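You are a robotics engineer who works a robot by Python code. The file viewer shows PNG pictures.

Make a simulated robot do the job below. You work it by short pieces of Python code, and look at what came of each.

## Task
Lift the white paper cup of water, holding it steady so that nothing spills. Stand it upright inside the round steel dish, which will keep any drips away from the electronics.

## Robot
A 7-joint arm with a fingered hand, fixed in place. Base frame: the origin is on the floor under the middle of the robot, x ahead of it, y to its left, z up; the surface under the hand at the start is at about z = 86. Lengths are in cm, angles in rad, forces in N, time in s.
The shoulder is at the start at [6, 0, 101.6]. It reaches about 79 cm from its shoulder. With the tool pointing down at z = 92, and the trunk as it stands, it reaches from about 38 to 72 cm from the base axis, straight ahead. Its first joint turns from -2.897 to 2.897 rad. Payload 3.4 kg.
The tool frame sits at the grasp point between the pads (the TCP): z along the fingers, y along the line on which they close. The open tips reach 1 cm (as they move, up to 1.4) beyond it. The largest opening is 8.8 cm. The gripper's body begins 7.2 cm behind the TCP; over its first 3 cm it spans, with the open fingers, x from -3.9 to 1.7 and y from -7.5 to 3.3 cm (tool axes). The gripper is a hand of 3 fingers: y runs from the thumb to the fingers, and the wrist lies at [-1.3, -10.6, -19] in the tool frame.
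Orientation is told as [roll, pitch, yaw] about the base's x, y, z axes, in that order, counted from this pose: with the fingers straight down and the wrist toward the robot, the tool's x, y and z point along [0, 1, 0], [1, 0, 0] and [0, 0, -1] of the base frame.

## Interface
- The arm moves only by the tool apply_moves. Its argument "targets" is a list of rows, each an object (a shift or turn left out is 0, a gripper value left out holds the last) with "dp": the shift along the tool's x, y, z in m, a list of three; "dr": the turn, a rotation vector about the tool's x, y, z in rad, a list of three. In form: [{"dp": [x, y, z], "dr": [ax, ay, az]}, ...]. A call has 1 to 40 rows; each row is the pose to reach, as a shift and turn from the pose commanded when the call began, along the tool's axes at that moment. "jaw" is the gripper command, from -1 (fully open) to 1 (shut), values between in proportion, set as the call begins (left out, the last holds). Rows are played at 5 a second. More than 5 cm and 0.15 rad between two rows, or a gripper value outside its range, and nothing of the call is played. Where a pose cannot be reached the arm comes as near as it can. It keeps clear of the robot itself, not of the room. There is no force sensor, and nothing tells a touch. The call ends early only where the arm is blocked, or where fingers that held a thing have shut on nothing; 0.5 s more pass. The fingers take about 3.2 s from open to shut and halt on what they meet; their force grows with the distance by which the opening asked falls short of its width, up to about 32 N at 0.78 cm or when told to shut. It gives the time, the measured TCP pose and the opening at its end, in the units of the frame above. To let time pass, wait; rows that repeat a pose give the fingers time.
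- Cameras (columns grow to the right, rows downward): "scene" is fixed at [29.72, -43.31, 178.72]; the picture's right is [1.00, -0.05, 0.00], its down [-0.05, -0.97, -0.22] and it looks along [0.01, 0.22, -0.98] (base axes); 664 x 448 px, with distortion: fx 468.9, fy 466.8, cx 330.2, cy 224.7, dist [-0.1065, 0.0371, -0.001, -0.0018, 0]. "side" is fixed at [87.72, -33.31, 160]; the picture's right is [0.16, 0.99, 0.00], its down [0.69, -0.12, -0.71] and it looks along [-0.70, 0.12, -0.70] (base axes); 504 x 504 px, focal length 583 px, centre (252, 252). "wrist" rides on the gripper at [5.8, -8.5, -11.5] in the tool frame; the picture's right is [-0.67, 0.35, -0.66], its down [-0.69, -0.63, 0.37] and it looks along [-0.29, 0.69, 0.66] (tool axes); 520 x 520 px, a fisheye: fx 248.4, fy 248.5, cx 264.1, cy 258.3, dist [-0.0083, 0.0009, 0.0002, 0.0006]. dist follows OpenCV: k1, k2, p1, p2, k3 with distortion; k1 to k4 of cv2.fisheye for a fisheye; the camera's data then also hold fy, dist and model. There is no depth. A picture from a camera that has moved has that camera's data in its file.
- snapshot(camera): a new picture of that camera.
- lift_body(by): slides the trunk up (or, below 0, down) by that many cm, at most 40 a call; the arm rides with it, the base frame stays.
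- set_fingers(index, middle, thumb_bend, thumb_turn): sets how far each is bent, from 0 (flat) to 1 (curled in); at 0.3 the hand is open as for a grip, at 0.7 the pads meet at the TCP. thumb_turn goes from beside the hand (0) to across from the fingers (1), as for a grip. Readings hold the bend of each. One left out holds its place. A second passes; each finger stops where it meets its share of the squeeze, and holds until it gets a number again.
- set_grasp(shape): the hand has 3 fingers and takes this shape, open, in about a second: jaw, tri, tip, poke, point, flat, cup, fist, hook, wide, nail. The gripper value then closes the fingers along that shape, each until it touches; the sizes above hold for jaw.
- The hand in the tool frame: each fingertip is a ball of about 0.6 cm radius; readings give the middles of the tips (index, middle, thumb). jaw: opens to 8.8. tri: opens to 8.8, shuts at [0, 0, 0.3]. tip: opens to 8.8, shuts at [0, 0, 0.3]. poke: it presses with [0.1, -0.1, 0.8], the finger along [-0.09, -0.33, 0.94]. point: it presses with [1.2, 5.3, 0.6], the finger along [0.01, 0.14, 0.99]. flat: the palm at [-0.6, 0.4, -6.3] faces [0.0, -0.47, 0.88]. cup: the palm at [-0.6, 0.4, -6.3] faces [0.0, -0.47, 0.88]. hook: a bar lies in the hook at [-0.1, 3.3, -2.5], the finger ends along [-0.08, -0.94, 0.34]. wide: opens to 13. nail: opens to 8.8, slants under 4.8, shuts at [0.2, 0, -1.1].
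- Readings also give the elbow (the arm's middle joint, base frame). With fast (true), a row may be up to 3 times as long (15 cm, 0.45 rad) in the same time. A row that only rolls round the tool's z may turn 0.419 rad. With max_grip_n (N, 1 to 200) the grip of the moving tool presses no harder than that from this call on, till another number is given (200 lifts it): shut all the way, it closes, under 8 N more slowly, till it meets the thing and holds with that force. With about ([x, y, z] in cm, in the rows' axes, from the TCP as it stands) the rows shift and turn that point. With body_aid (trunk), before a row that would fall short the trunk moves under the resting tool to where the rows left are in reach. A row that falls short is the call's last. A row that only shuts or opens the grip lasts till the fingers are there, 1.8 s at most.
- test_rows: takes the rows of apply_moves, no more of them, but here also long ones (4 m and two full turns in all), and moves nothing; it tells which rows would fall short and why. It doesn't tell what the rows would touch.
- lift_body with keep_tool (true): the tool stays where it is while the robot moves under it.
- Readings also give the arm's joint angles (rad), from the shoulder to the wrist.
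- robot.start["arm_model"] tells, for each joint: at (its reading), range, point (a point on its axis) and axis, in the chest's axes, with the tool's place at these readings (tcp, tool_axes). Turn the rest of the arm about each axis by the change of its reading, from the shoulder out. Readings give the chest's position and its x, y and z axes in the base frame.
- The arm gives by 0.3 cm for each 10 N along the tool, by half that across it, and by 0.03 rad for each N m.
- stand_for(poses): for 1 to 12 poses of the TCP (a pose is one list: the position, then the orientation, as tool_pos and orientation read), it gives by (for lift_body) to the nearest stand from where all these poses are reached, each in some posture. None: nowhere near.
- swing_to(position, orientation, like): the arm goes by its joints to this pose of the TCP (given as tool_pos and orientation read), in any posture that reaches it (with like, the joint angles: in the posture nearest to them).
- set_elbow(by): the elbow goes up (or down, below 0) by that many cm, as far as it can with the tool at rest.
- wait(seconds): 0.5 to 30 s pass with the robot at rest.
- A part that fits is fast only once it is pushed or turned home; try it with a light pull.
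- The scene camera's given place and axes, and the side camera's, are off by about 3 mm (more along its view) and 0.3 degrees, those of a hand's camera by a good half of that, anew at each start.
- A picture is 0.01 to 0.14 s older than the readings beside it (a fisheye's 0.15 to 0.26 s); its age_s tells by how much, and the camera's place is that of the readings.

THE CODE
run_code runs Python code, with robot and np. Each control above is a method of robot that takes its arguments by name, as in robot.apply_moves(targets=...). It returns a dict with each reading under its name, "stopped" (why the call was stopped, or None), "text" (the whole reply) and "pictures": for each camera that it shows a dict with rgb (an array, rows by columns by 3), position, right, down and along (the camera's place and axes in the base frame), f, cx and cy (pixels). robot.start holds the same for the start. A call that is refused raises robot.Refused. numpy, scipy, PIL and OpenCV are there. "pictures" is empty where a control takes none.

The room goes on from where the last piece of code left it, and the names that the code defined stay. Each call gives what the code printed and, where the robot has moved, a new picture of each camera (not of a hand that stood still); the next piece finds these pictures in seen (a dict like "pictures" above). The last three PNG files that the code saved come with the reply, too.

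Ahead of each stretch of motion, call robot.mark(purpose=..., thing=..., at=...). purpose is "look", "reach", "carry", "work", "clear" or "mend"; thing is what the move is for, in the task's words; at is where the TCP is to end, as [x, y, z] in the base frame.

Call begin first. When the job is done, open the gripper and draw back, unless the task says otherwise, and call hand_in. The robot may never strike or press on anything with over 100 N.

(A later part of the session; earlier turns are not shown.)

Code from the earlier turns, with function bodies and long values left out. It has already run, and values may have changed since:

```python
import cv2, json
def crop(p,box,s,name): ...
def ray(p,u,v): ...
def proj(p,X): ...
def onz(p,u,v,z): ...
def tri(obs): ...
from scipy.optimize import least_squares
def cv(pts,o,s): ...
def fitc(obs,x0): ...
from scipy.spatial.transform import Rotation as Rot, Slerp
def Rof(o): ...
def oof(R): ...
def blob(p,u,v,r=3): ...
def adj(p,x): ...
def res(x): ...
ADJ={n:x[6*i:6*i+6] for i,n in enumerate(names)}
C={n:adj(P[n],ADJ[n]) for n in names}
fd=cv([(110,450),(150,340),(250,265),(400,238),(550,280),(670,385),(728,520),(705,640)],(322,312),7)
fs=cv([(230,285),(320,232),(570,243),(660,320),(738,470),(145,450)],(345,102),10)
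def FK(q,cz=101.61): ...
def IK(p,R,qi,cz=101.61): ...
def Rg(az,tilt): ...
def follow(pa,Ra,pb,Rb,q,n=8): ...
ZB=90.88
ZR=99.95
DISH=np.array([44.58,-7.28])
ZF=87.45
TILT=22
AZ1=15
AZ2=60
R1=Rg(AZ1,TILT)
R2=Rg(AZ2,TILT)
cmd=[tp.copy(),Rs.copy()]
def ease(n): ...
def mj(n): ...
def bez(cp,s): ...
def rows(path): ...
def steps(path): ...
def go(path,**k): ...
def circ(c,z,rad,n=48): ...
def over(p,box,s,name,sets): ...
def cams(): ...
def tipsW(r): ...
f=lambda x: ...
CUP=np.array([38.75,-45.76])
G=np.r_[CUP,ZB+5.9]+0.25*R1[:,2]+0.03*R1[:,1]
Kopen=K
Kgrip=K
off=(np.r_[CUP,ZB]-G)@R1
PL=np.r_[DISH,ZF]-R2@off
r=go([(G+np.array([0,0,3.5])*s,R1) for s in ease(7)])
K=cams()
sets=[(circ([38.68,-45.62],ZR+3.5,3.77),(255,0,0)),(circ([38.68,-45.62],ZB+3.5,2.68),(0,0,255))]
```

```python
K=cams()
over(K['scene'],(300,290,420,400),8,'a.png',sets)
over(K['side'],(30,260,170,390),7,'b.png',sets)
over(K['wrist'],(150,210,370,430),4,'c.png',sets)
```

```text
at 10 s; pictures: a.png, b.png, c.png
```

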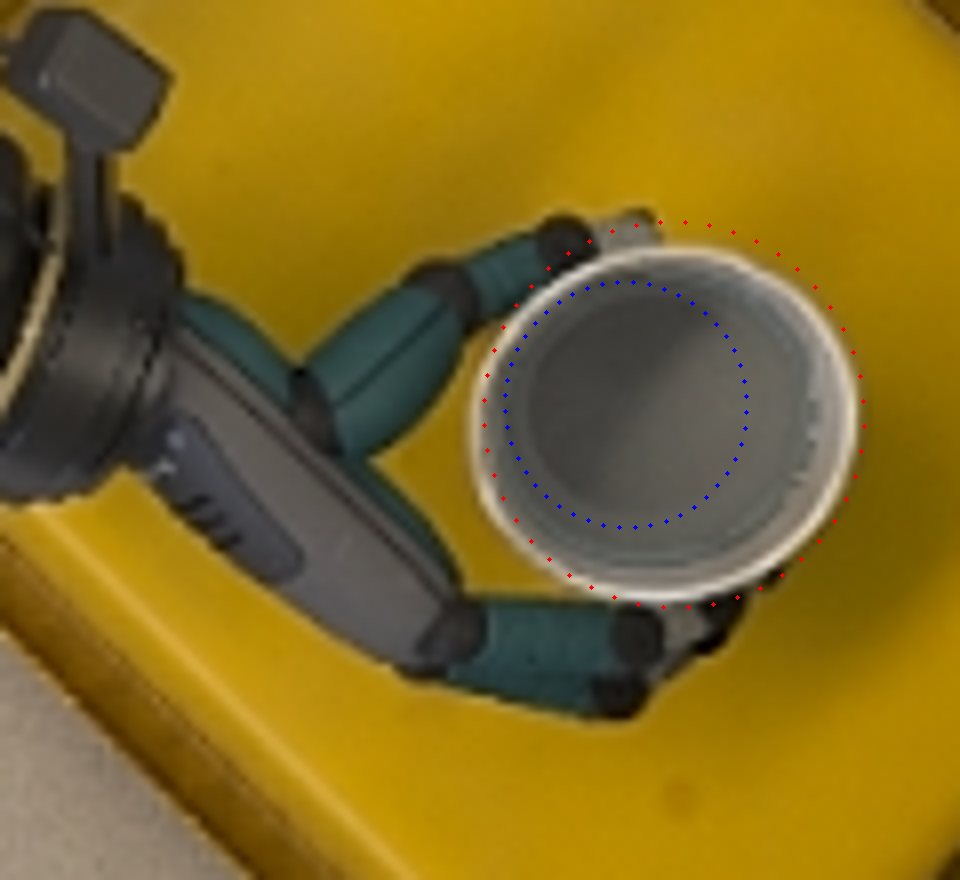

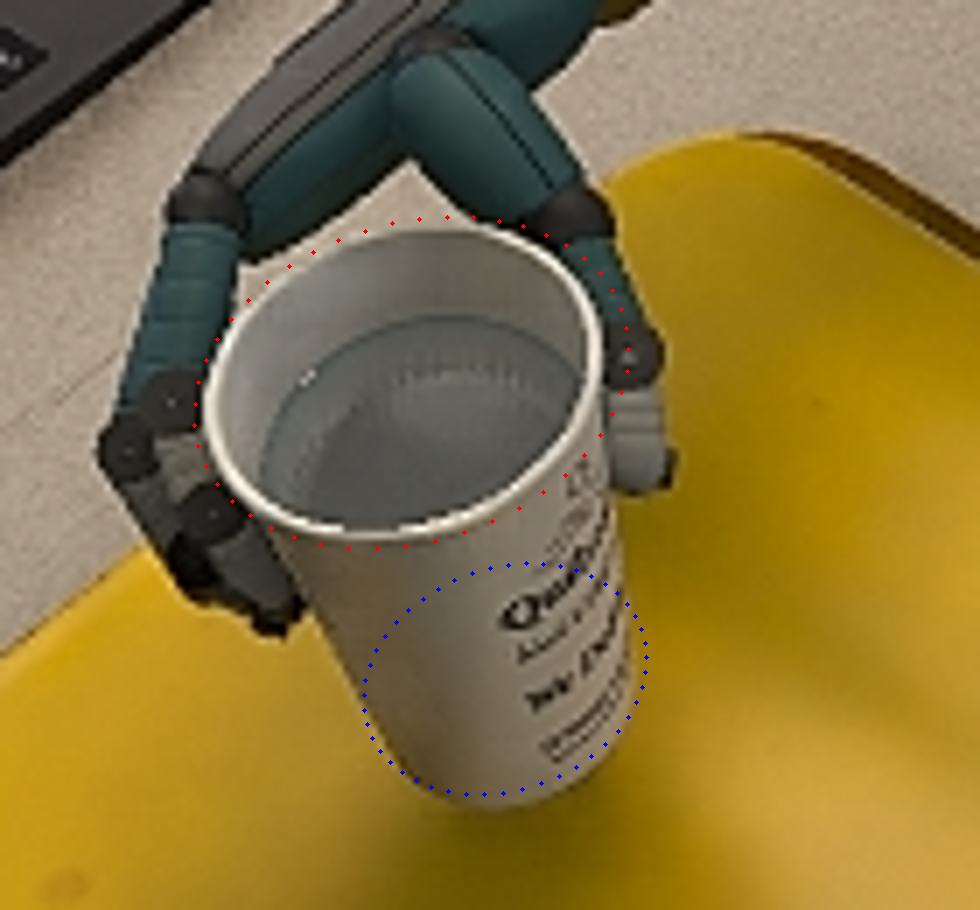

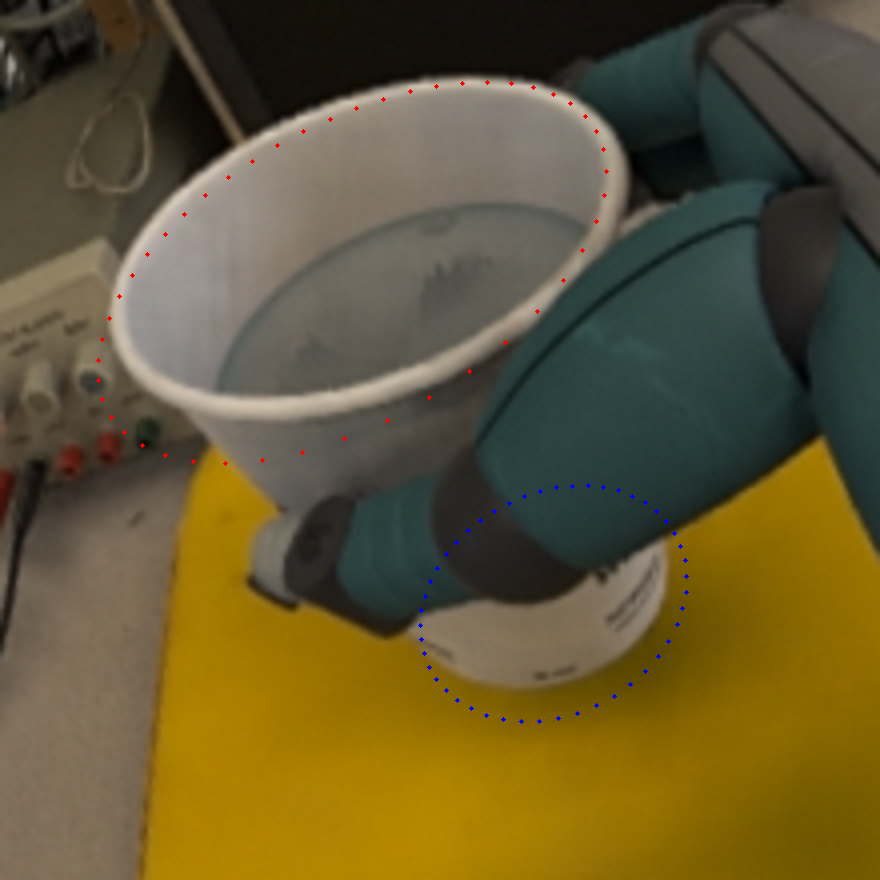

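```python
import time
def rimfit(p,c0,z):
    g=np.asarray(p['rgb']).astype(np.float32)[:,:,2]
    from scipy.ndimage import map_coordinates
    pts=[]
    for a in np.linspace(0,2*np.pi,60,endpoint=False):
        rr=np.linspace(3.0,4.5,76); X=np.c_[c0[0]+rr*np.cos(a),c0[1]+rr*np.sin(a),np.full(76,z)]
        uv=proj(p,X); v=map_coordinates(g,[uv[:,1],uv[:,0]],order=3); pts.append(X[v.argmax(),:2])
    return cv2.fitEllipse(np.array(pts,np.float32))
print('open',rimfit(Kopen['scene'],[38.68,-45.62],ZR))
print('grip',rimfit(Kgrip['scene'],[38.68,-45.62],ZR))
print('lift',rimfit(K['scene'],[38.55,-45.8],ZR+3.3))
time.sleep(1.5)
sn=robot.snapshot(camera='scene'); print({k:v for k,v in sn.items() if k!='pictures'})
print('now',rimfit(adj(sn['pictures']['scene'],ADJ['scene']),[38.55,-45.8],ZR+3.3))
sw=robot.snapshot(camera='wrist')
over(sw['pictures']['wrist'],(150,210,370,430),4,'c.png',sets)
```

```text
open ((38.636634826660156, -45.6452751159668), (7.388537883758545, 7.4836201667785645), 19.46416664123535)
grip ((38.65311813354492, -45.65040969848633), (7.271602630615234, 7.429717540740967), 107.59880065917969)
lift ((38.45709991455078, -45.79420471191406), (6.665586948394775, 7.446008205413818), 99.95311737060547)
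{'stopped': None, 'text': 'taken', 'taken': ''}
now ((38.45707702636719, -45.7938232421875), (6.665650367736816, 7.444448471069336), 100.01180267333984)
at 10 s; pictures: c.png
```

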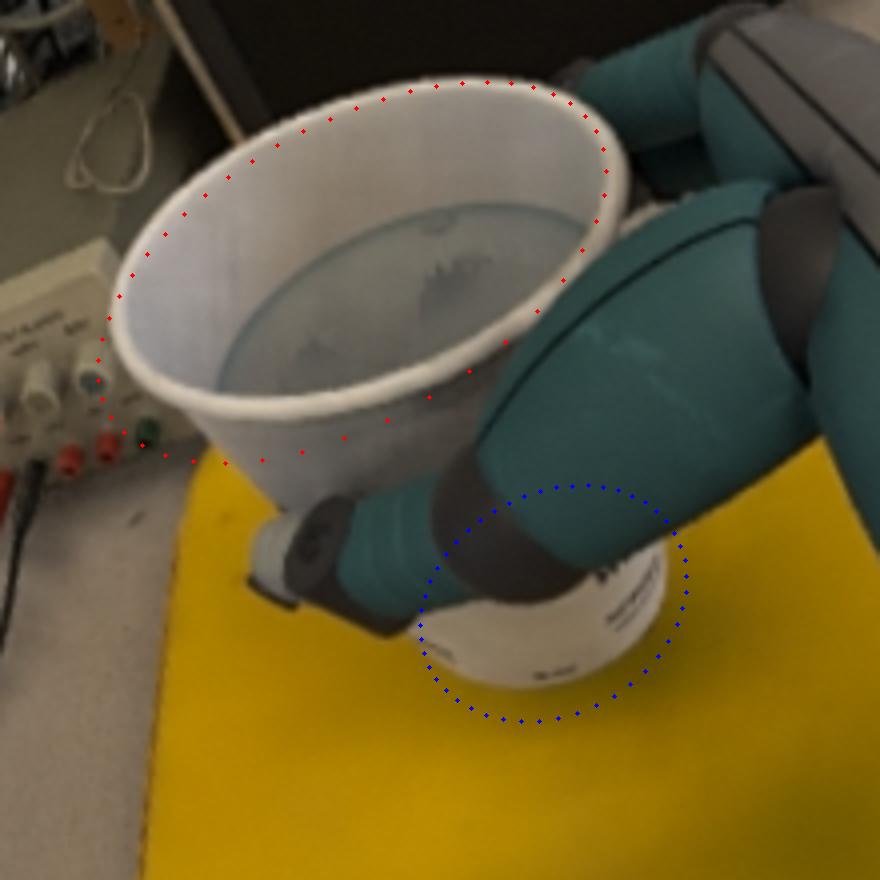

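```python
a=cmd[0].copy(); b=PL+[0,0,1.7]
N=29
sh=np.r_[mj(24),np.ones(N-24)]; sz=np.r_[np.zeros(N-16),mj(16)]
path2=[(np.r_[a[:2]+(b[:2]-a[:2])*h,a[2]+(b[2]-a[2])*z],Rg(AZ1+(AZ2-AZ1)*h,TILT)) for h,z in zip(sh,sz)]
q=np.array(r['joint angles']); ok=True
for p,R in path2:
    q,e=IK(p,R,q); base=p+R@off; d=np.linalg.norm(base[:2]-DISH)
    if 3<d<12: print(round(d,1),round(base[2],1))
    if (3<d<12 and base[2]<92.3) or e>0.1 or q[3]>2.53: ok=False; print('bad',p,q,e)
t_=robot.test_rows(targets=rows(path2))['text']; print(t_,q,steps(path2))
if ok and t_.startswith('every row'):
    robot.mark(purpose="carry",thing="white paper cup of water",at=PL.tolist())
    r=go(path2,max_grip_n=5)
```

```text
10.7 94.3
8.2 94.1
5.9 93.8
4.0 93.4
every row is in reach
fingertips at the last pose, as now bent (base frame): [[47.9, -8.5, 95.2], [47.5, -8.9, 93.9], [41.9, -5.2, 94.8]] [ 0.291  0.231 -0.418  2.421  1.905  1.14  -1.273] (np.float64(3.037373263233786), 0.06107575281272616)
t: 16.1
tool_pos: [44.8, -7.26, 95.09]
orientation: [1.188, -0.006, -0.528]
grip_width: 5.5
shape: jaw
bend: [0.46, 0.47, 0.44, 0.99]
fingertips: [[0.43, 3.12, 0.29], [-1.01, 3.21, 0.31], [-0.01, -3.52, 0.31]]
joint angles: [0.311, 0.23, -0.403, 2.419, 1.908, 1.14, -1.276]
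elbow: [13.95, -3.97, 126.22]
joints allow a turn about the tool's z of: [3.665, -3.665]
trunk travel left (down, up): [-48.9, 10.1]
chest position: [-0.05, 0.04, 101.72]
chest axes: [[1.0, 0.0, 0.0003], [0.0, 1.0, -0.0002], [-0.0003, 0.0002, 1.0]]
aim [44.722 -7.094 94.956] [ 1.187  0.    -0.524]
at 16 s; pictures: scene, wrist, side
```

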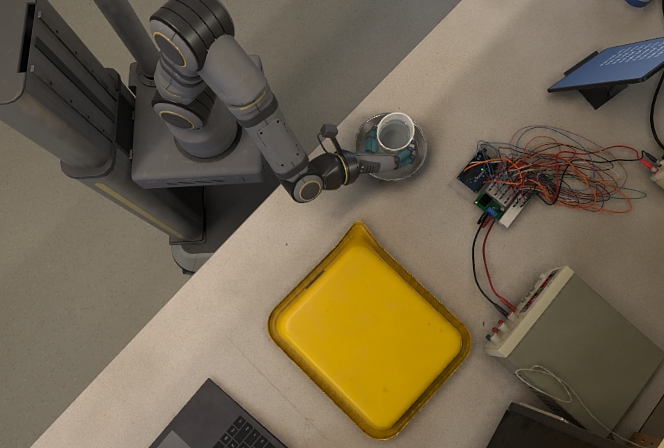

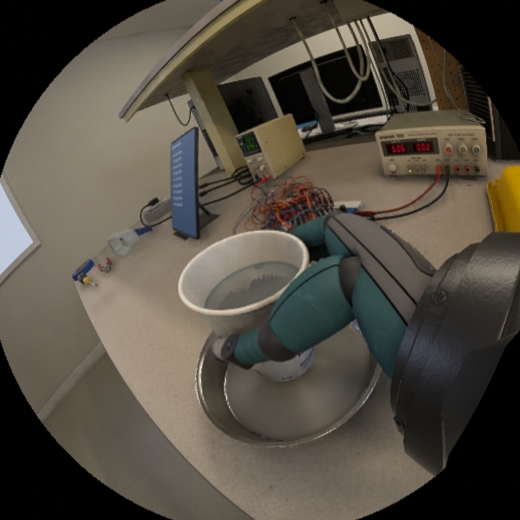

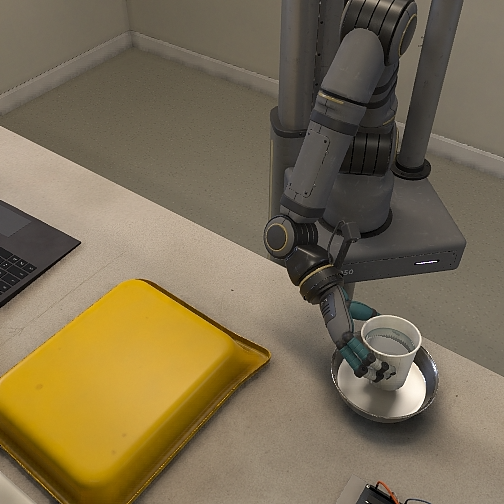

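```python
Klift=K; K=cams()
sets=[(circ(DISH,ZF+1.7+9.07,3.77),(255,0,0)),(circ(DISH,ZF+1.7,2.68),(0,0,255)),(circ(DISH,ZF,6.26),(0,255,0)),(circ(DISH,90.42,7.52),(255,255,0))]
over(K['scene'],(345,97,435,187),10,'a.png',sets)
over(K['side'],(322,300,450,428),7,'b.png',sets)
over(K['wrist'],(165,215,405,455),4,'c.png',sets)
```

```text
at 16 s; pictures: a.png, b.png, c.png
```

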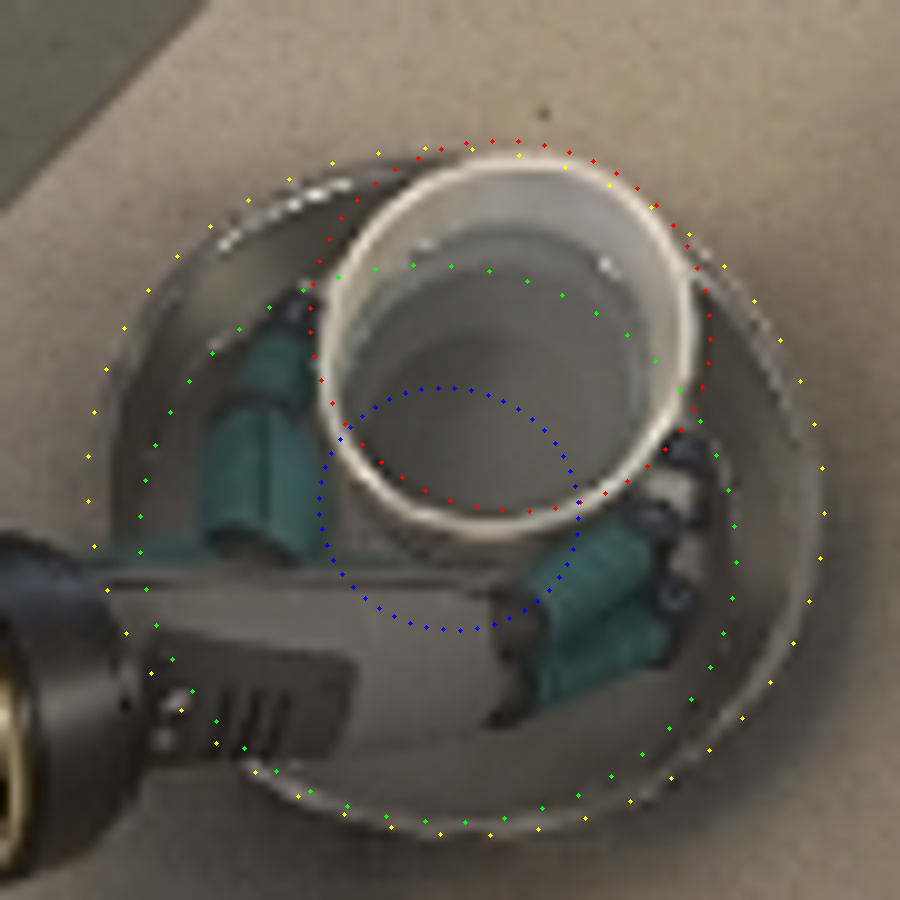

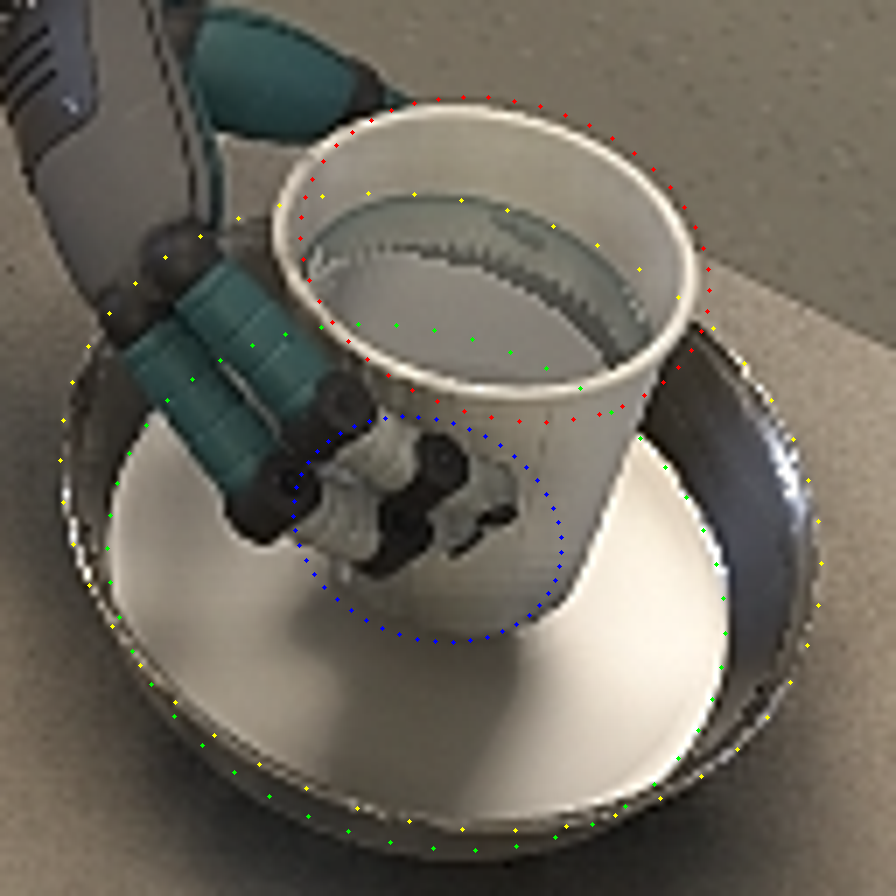

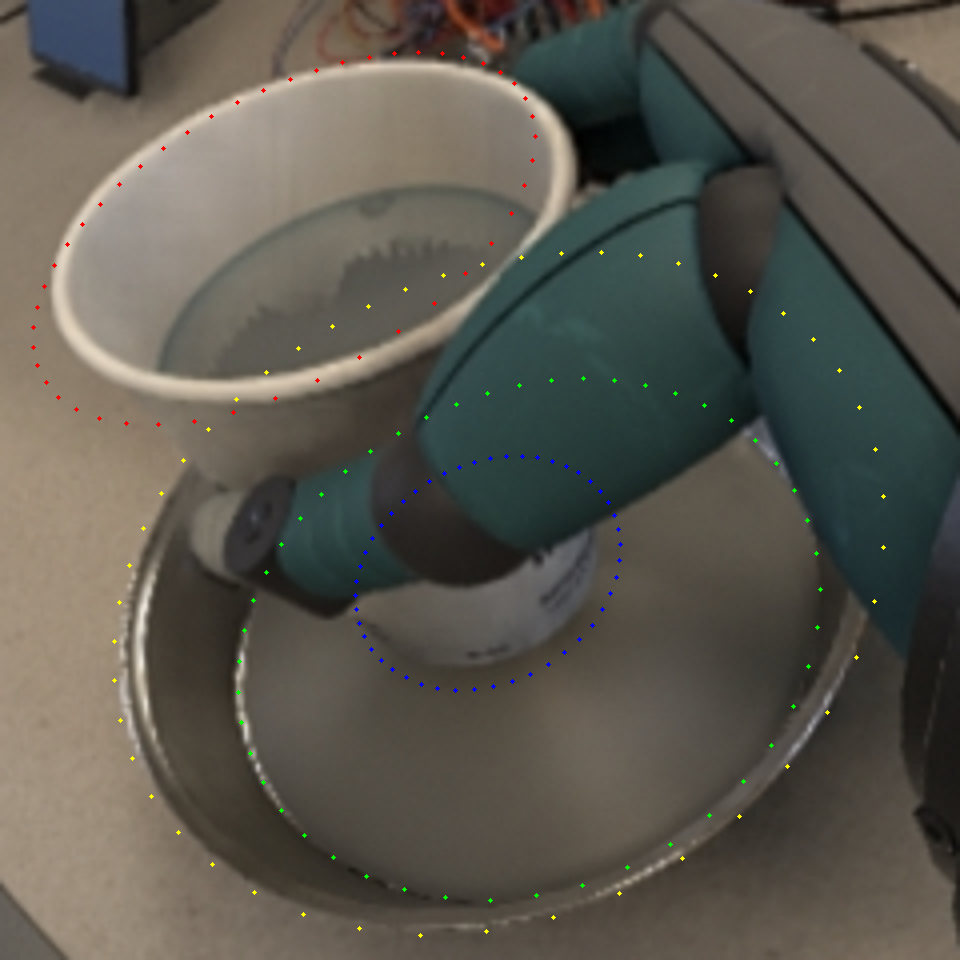

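```python
o_r={'scene':cv([(520,163),(688,320),(495,527),(328,360),(390,218),(635,208),(645,460),(375,480)],(345,97),10),
'side':cv([(455,108),(280,220),(530,392),(693,280),(335,137),(620,165),(360,345),(650,360)],(322,300),7),
'wrist':cv([(410,67),(565,165),(520,260),(380,355),(220,390),(62,290),(130,175),(260,97),(110,360),(520,95)],(165,215),4)}
o_b={'side':cv([(570,595),(545,620),(515,633),(460,640)],(322,300),7),
'wrist':cv([(375,640),(420,660),(470,665),(530,650),(575,615),(597,570)],(165,215),4)}
def cupm(x):
    Rc=Rot.from_rotvec([x[3],x[4],0]).as_matrix()@Rot.from_euler('z',np.radians(AZ2-4)).as_matrix()
    a=np.linspace(0,2*np.pi,720)
    rim=np.c_[3.75*np.cos(a),x[5]*np.sin(a),np.full(720,9.07)]@Rc.T+x[:3]
    bs=np.c_[2.66*np.cos(a),x[9]*np.sin(a),np.zeros(720)]@Rc.T+x[:3]
    return rim,bs
def dist(uv,pts):
    out=[]
    for p in pts:
        i=np.linalg.norm(uv[:-1]-p,axis=1).argmin(); t=uv[i+1]-uv[i]; t/=np.linalg.norm(t); d=p-uv[i]; out.append(t[0]*d[1]-t[1]*d[0])
    return out
def f(x):
    rim,bs=cupm(x); o=[]
    for n in o_r: o+=dist(proj(K[n],rim+(x[6:9] if n=='wrist' else 0)),o_r[n])
    for n in o_b: o+=dist(proj(K[n],bs+(x[6:9] if n=='wrist' else 0)),o_b[n])
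    return np.r_[np.array(o)/0.5,x[6:9]/0.15,(x[9]-2.6)/0.15]
s_=least_squares(f,np.r_[DISH,ZF+1.7,0,0,3.4,0,0,0,2.6]); xc=s_.x; print(xc,s_.cost,np.degrees(xc[3:5]))
print('lean in tool axes',np.degrees(np.r_[xc[3:5],0]@R2))
f2=cv([(252,600),(238,690),(262,785),(350,868),(480,900),(600,880),(780,460)],(165,215),4)
print('floor',fitc([(K['wrist'],f2),(C['side'],fd),(C['scene'],fs)],[44,-7,87,6]))
```

```text
[44.886 -7.041 89.284  0.068 -0.044  3.285  0.172  0.027 -0.231  2.456] 13.13465076686214 [ 3.899 -2.518]
lean in tool axes [-0.087  4.635 -0.214]
floor (array([44.59, -7.27, 87.53,  6.27]), np.float64(0.054))
at 16 s; pictures: none, as the robot has not moved
```

```python
a=cmd[0].copy(); B0=np.array([44.9,-7.03,89.2]); off2=(B0-a)@R2
B1=np.r_[DISH,87.38]
path3=[]
for sr,sz in zip(np.r_[ease(6),1,1,1],ease(9)):
    R=Rg(AZ2,TILT+4.5*sr); B=np.r_[B0[:2]+(B1[:2]-B0[:2])*sr,B0[2]+(B1[2]-B0[2])*sz]
    path3.append((B-R@off2,R))
robot.mark(purpose="carry",thing="white paper cup of water",at=path3[-1][0].tolist())
r=go(path3)
```

```text
t: 18.3
tool_pos: [44.78, -7.14, 93.29]
orientation: [1.107, 0.0, -0.522]
grip_width: 5.46
shape: jaw
bend: [0.46, 0.47, 0.44, 0.99]
fingertips: [[0.43, 3.12, 0.29], [-0.92, 3.19, 0.34], [0.1, -3.49, 0.31]]
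joint angles: [0.293, 0.241, -0.4, 2.421, 1.902, 1.073, -1.325]
elbow: [14.38, -4.2, 126.2]
joints allow a turn about the tool's z of: [3.665, -2.094]
trunk travel left (down, up): [-48.9, 10.1]
chest position: [-0.08, 0.05, 101.72]
chest axes: [[1.0, 0.0, 0.0006], [0.0, 1.0, -0.0003], [-0.0006, 0.0003, 1.0]]
aim [44.628 -6.953 93.13 ] [ 1.108  0.    -0.524]
at 18 s; pictures: scene, wrist, side
```

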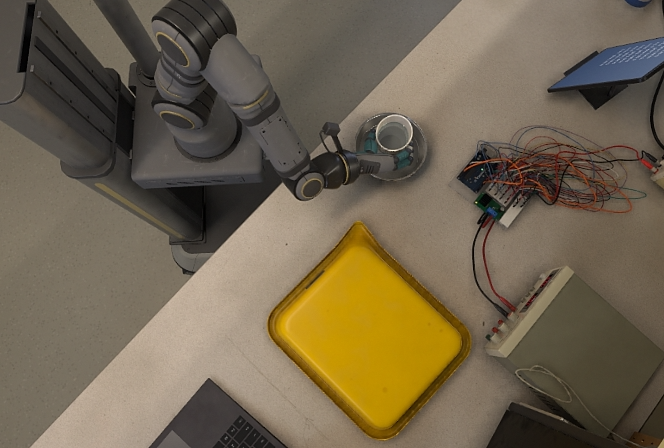

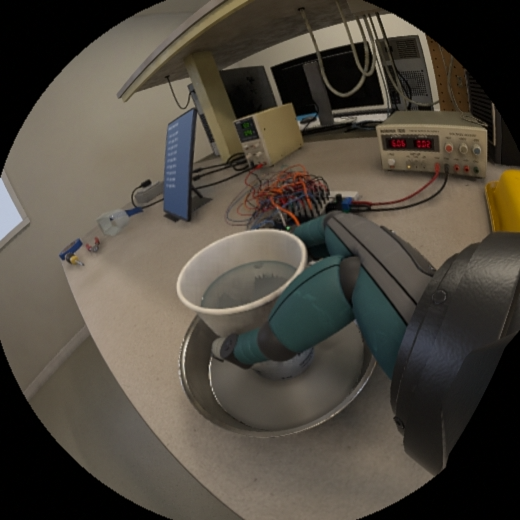

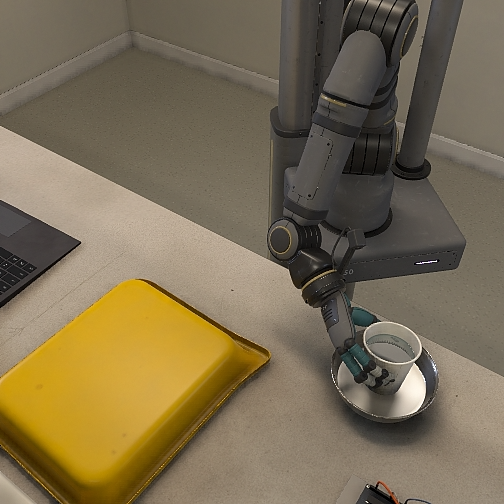

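```python
Khov=K; K=cams()
sets=[(circ(DISH,87.5+9.07,3.77),(255,0,0)),(circ(DISH,87.5,2.68),(0,0,255)),(circ(DISH,87.5,6.26),(0,255,0)),(circ(DISH,90.42,7.52),(255,255,0))]
over(K['scene'],(345,97,435,187),10,'a.png',sets)
over(K['side'],(322,300,450,428),7,'b.png',sets)
over(K['wrist'],(165,215,405,455),4,'c.png',sets)
```

```text
at 18 s; pictures: a.png, b.png, c.png
```

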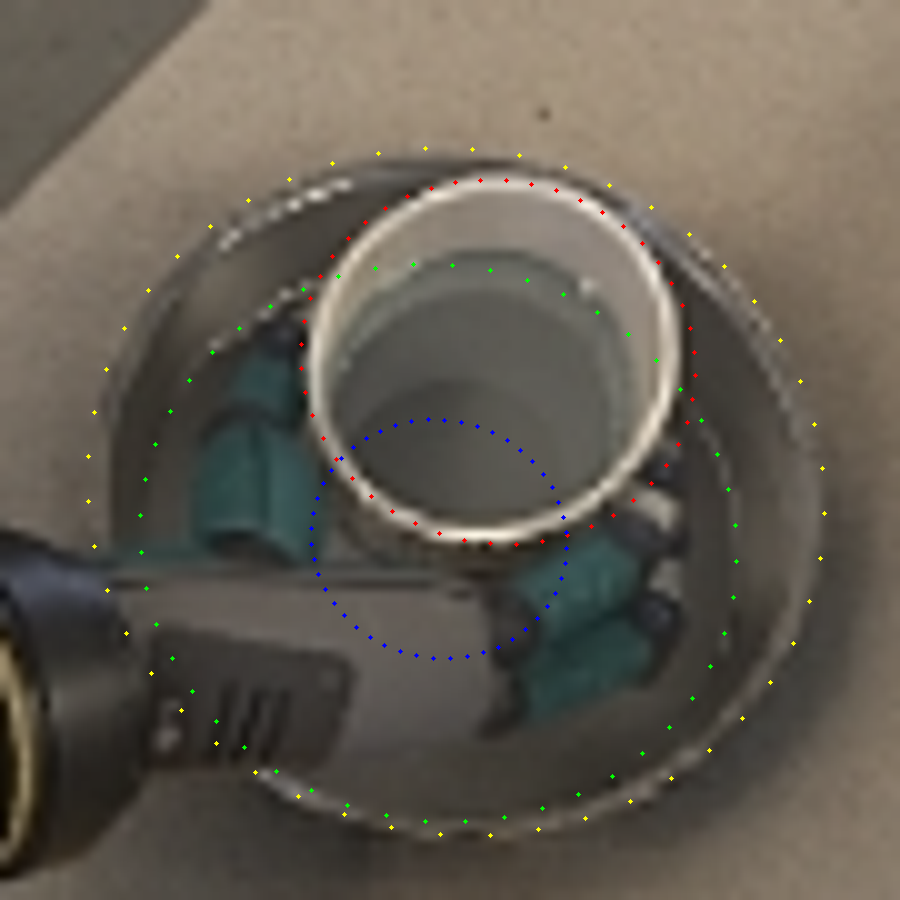

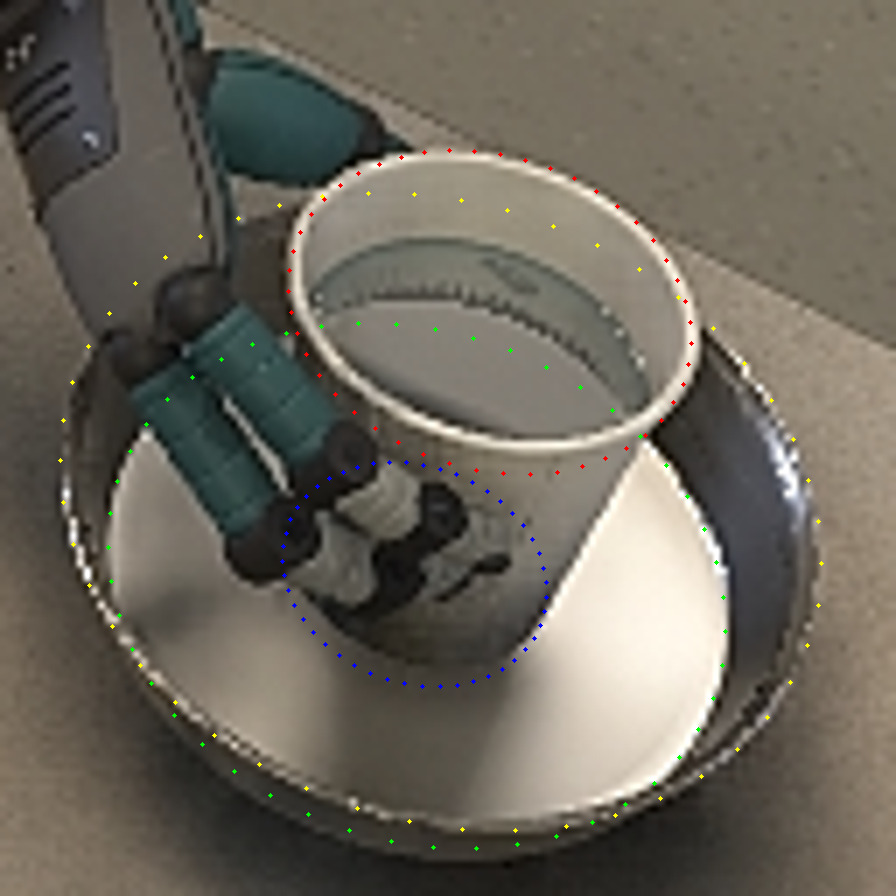

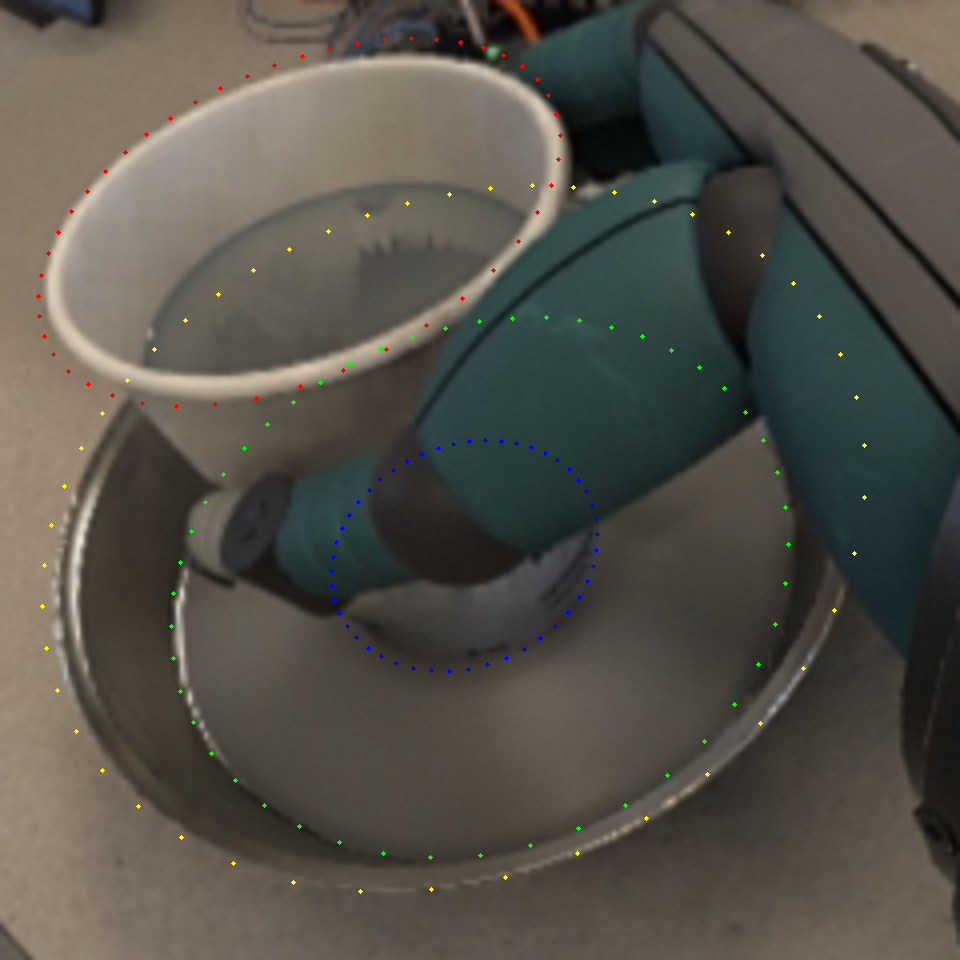

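```python
a=cmd[0].copy(); Rr=cmd[1].copy()
back=Rg(AZ2+3,24)[:,2]
E=a-13*back+[0,0,6]
path4=[(bez([a,a-6*back,a-11*back,E],s),Rr) for s in ease(11)]
t_=robot.test_rows(targets=rows(path4))['text']; print(t_)
robot.mark(purpose="clear",thing="white paper cup of water",at=E.tolist())
r=go([(a,Rr)],jaw=-1)
if r['grip_width']>8.3 and t_.startswith('every row'):
    r=go(path4)
```

```text
every row is in reach
fingertips at the last pose, as now bent (base frame): [[42.3, -18.8, 104.7], [42.0, -19.4, 103.5], [36.4, -15.6, 104.4]]
t: 19.7
tool_pos: [44.82, -7.19, 93.25]
orientation: [1.104, 0.001, -0.524]
grip_width: 8.59
shape: jaw
bend: [0.31, 0.3, 0.3, 0.97]
fingertips: [[0.5, 4.92, 0.22], [-1.03, 4.96, 0.39], [0.06, -5.03, 0.09]]
joint angles: [0.293, 0.243, -0.4, 2.421, 1.902, 1.073, -1.323]
elbow: [14.38, -4.2, 126.2]
joints allow a turn about the tool's z of: [3.665, -2.094]
trunk travel left (down, up): [-48.9, 10.1]
chest position: [-0.07, 0.05, 101.72]
chest axes: [[1.0, 0.0, 0.0005], [0.0, 1.0, -0.0003], [-0.0005, 0.0003, 1.0]]
aim [44.628 -6.953 93.13 ] [ 1.108  0.    -0.524]
t: 22.6
tool_pos: [39.27, -17.72, 104.28]
orientation: [1.107, 0.001, -0.521]
grip_width: 8.59
shape: jaw
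bend: [0.31, 0.3, 0.3, 0.97]
fingertips: [[0.5, 4.92, 0.22], [-1.03, 4.96, 0.39], [0.06, -5.03, 0.09]]
joint angles: [0.478, 0.058, -0.595, 2.161, 1.379, 1.258, -0.871]
elbow: [8.97, -3.39, 127.57]
joints allow a turn about the tool's z of: [2.269, -2.793]
trunk travel left (down, up): [-48.9, 10.1]
chest position: [-0.08, 0.03, 101.72]
chest axes: [[1.0, 0.0, 0.0006], [0.0, 1.0, -0.0001], [-0.0006, 0.0001, 1.0]]
aim [ 39.236 -17.534 104.418] [ 1.108  0.    -0.524]
at 23 s; pictures: scene, wrist, side
```

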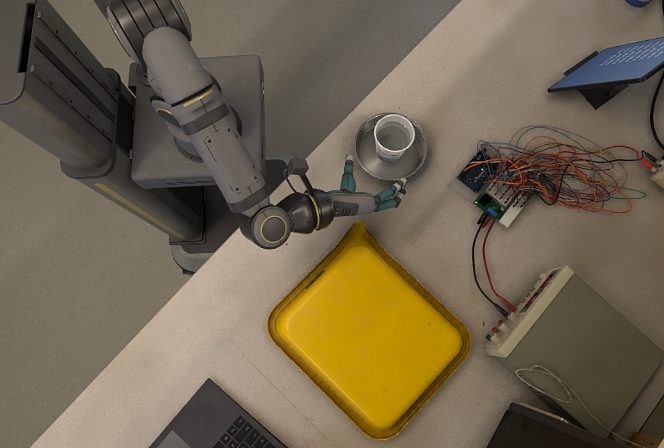

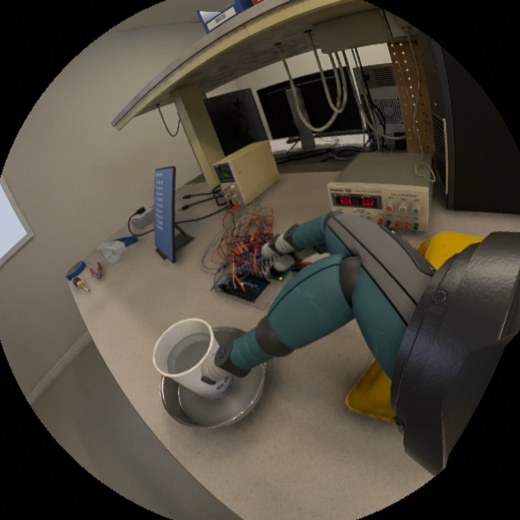

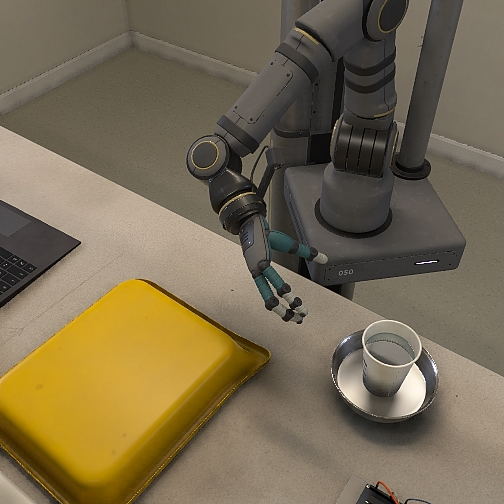

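```python
K=cams()
sets=[(circ(DISH,87.5+9.07,3.77),(255,0,0)),(circ(DISH,87.5,2.68),(0,0,255)),(circ(DISH,87.5+6.9,3.46),(0,255,255)),(circ(DISH,90.42,7.52),(255,255,0))]
over(K['scene'],(345,97,435,187),10,'a.png',sets)
over(K['side'],(322,300,450,428),7,'b.png',sets)
crop(K['wrist'],(60,230,290,460),4,'c.png')
```

```text
at 23 s; pictures: a.png, b.png, c.png
```

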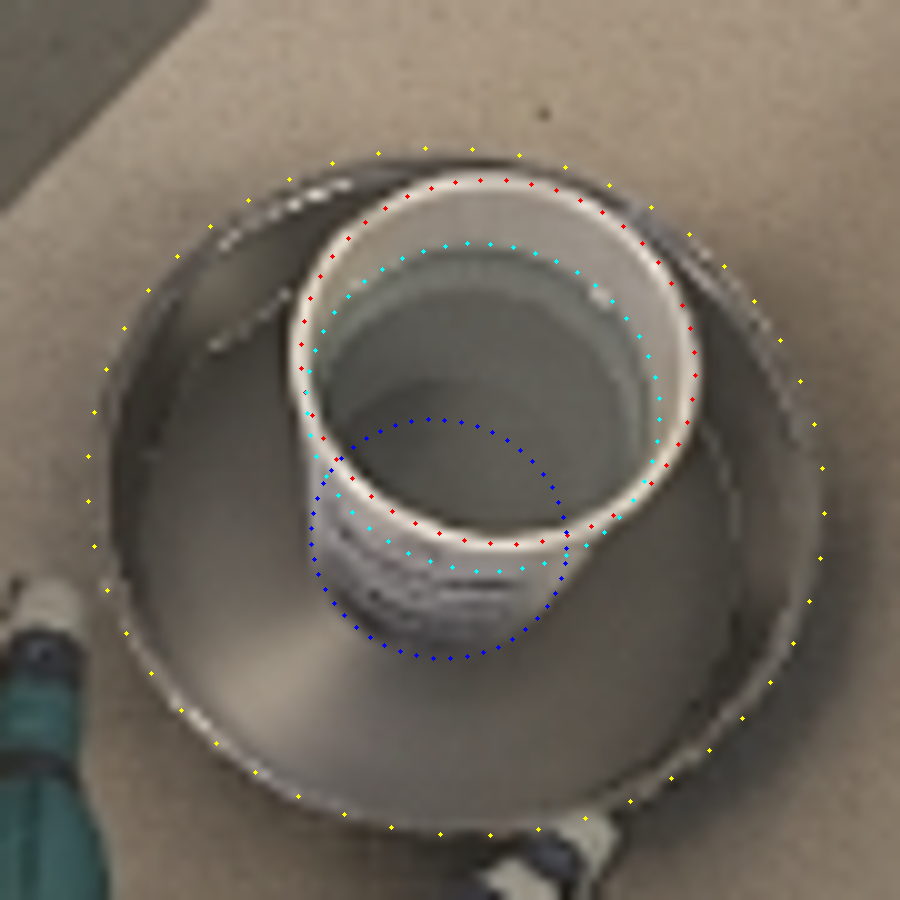

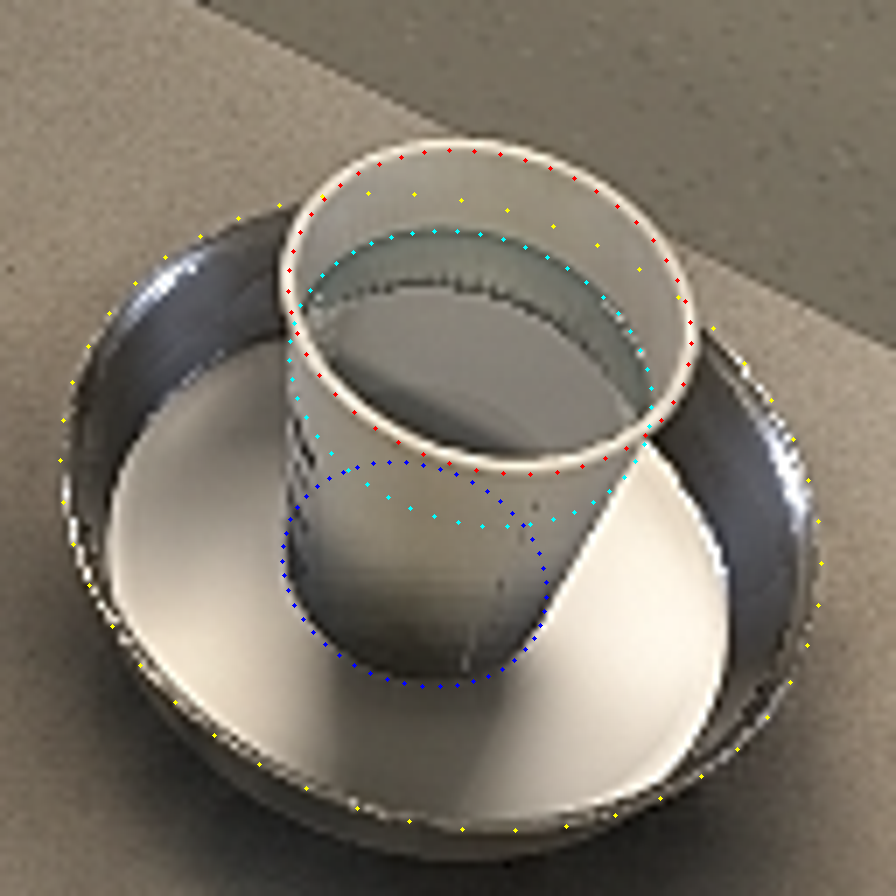

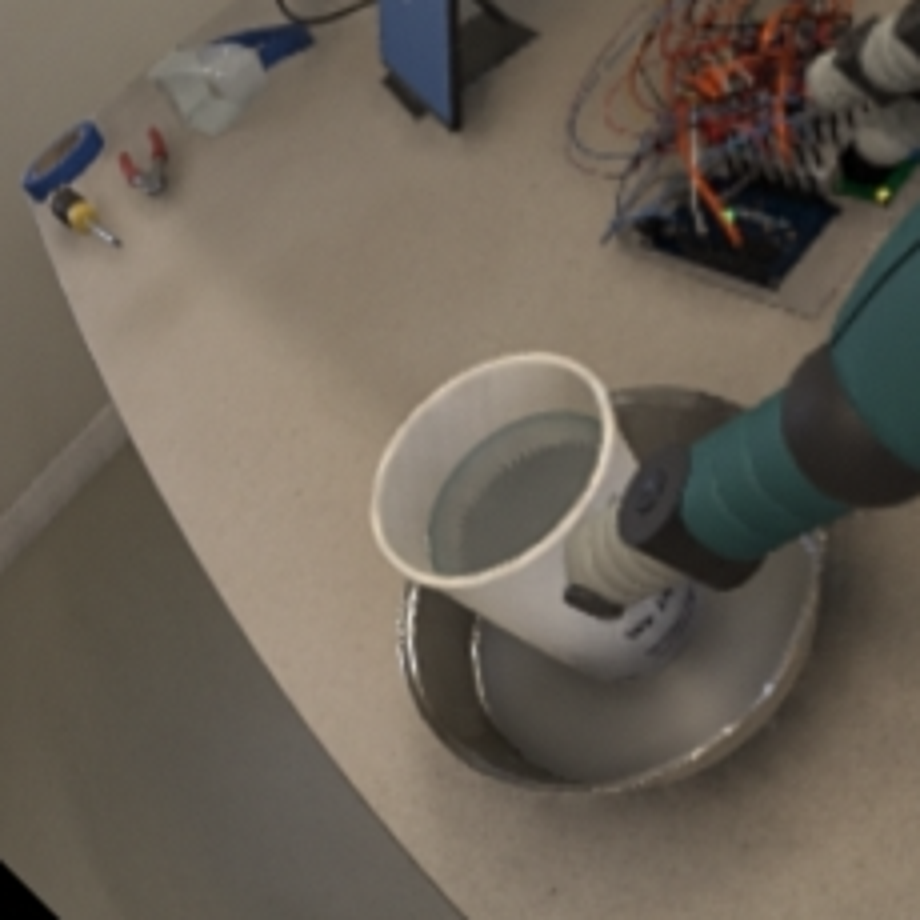

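Request:
hand_in()

```text
Handed in.
```

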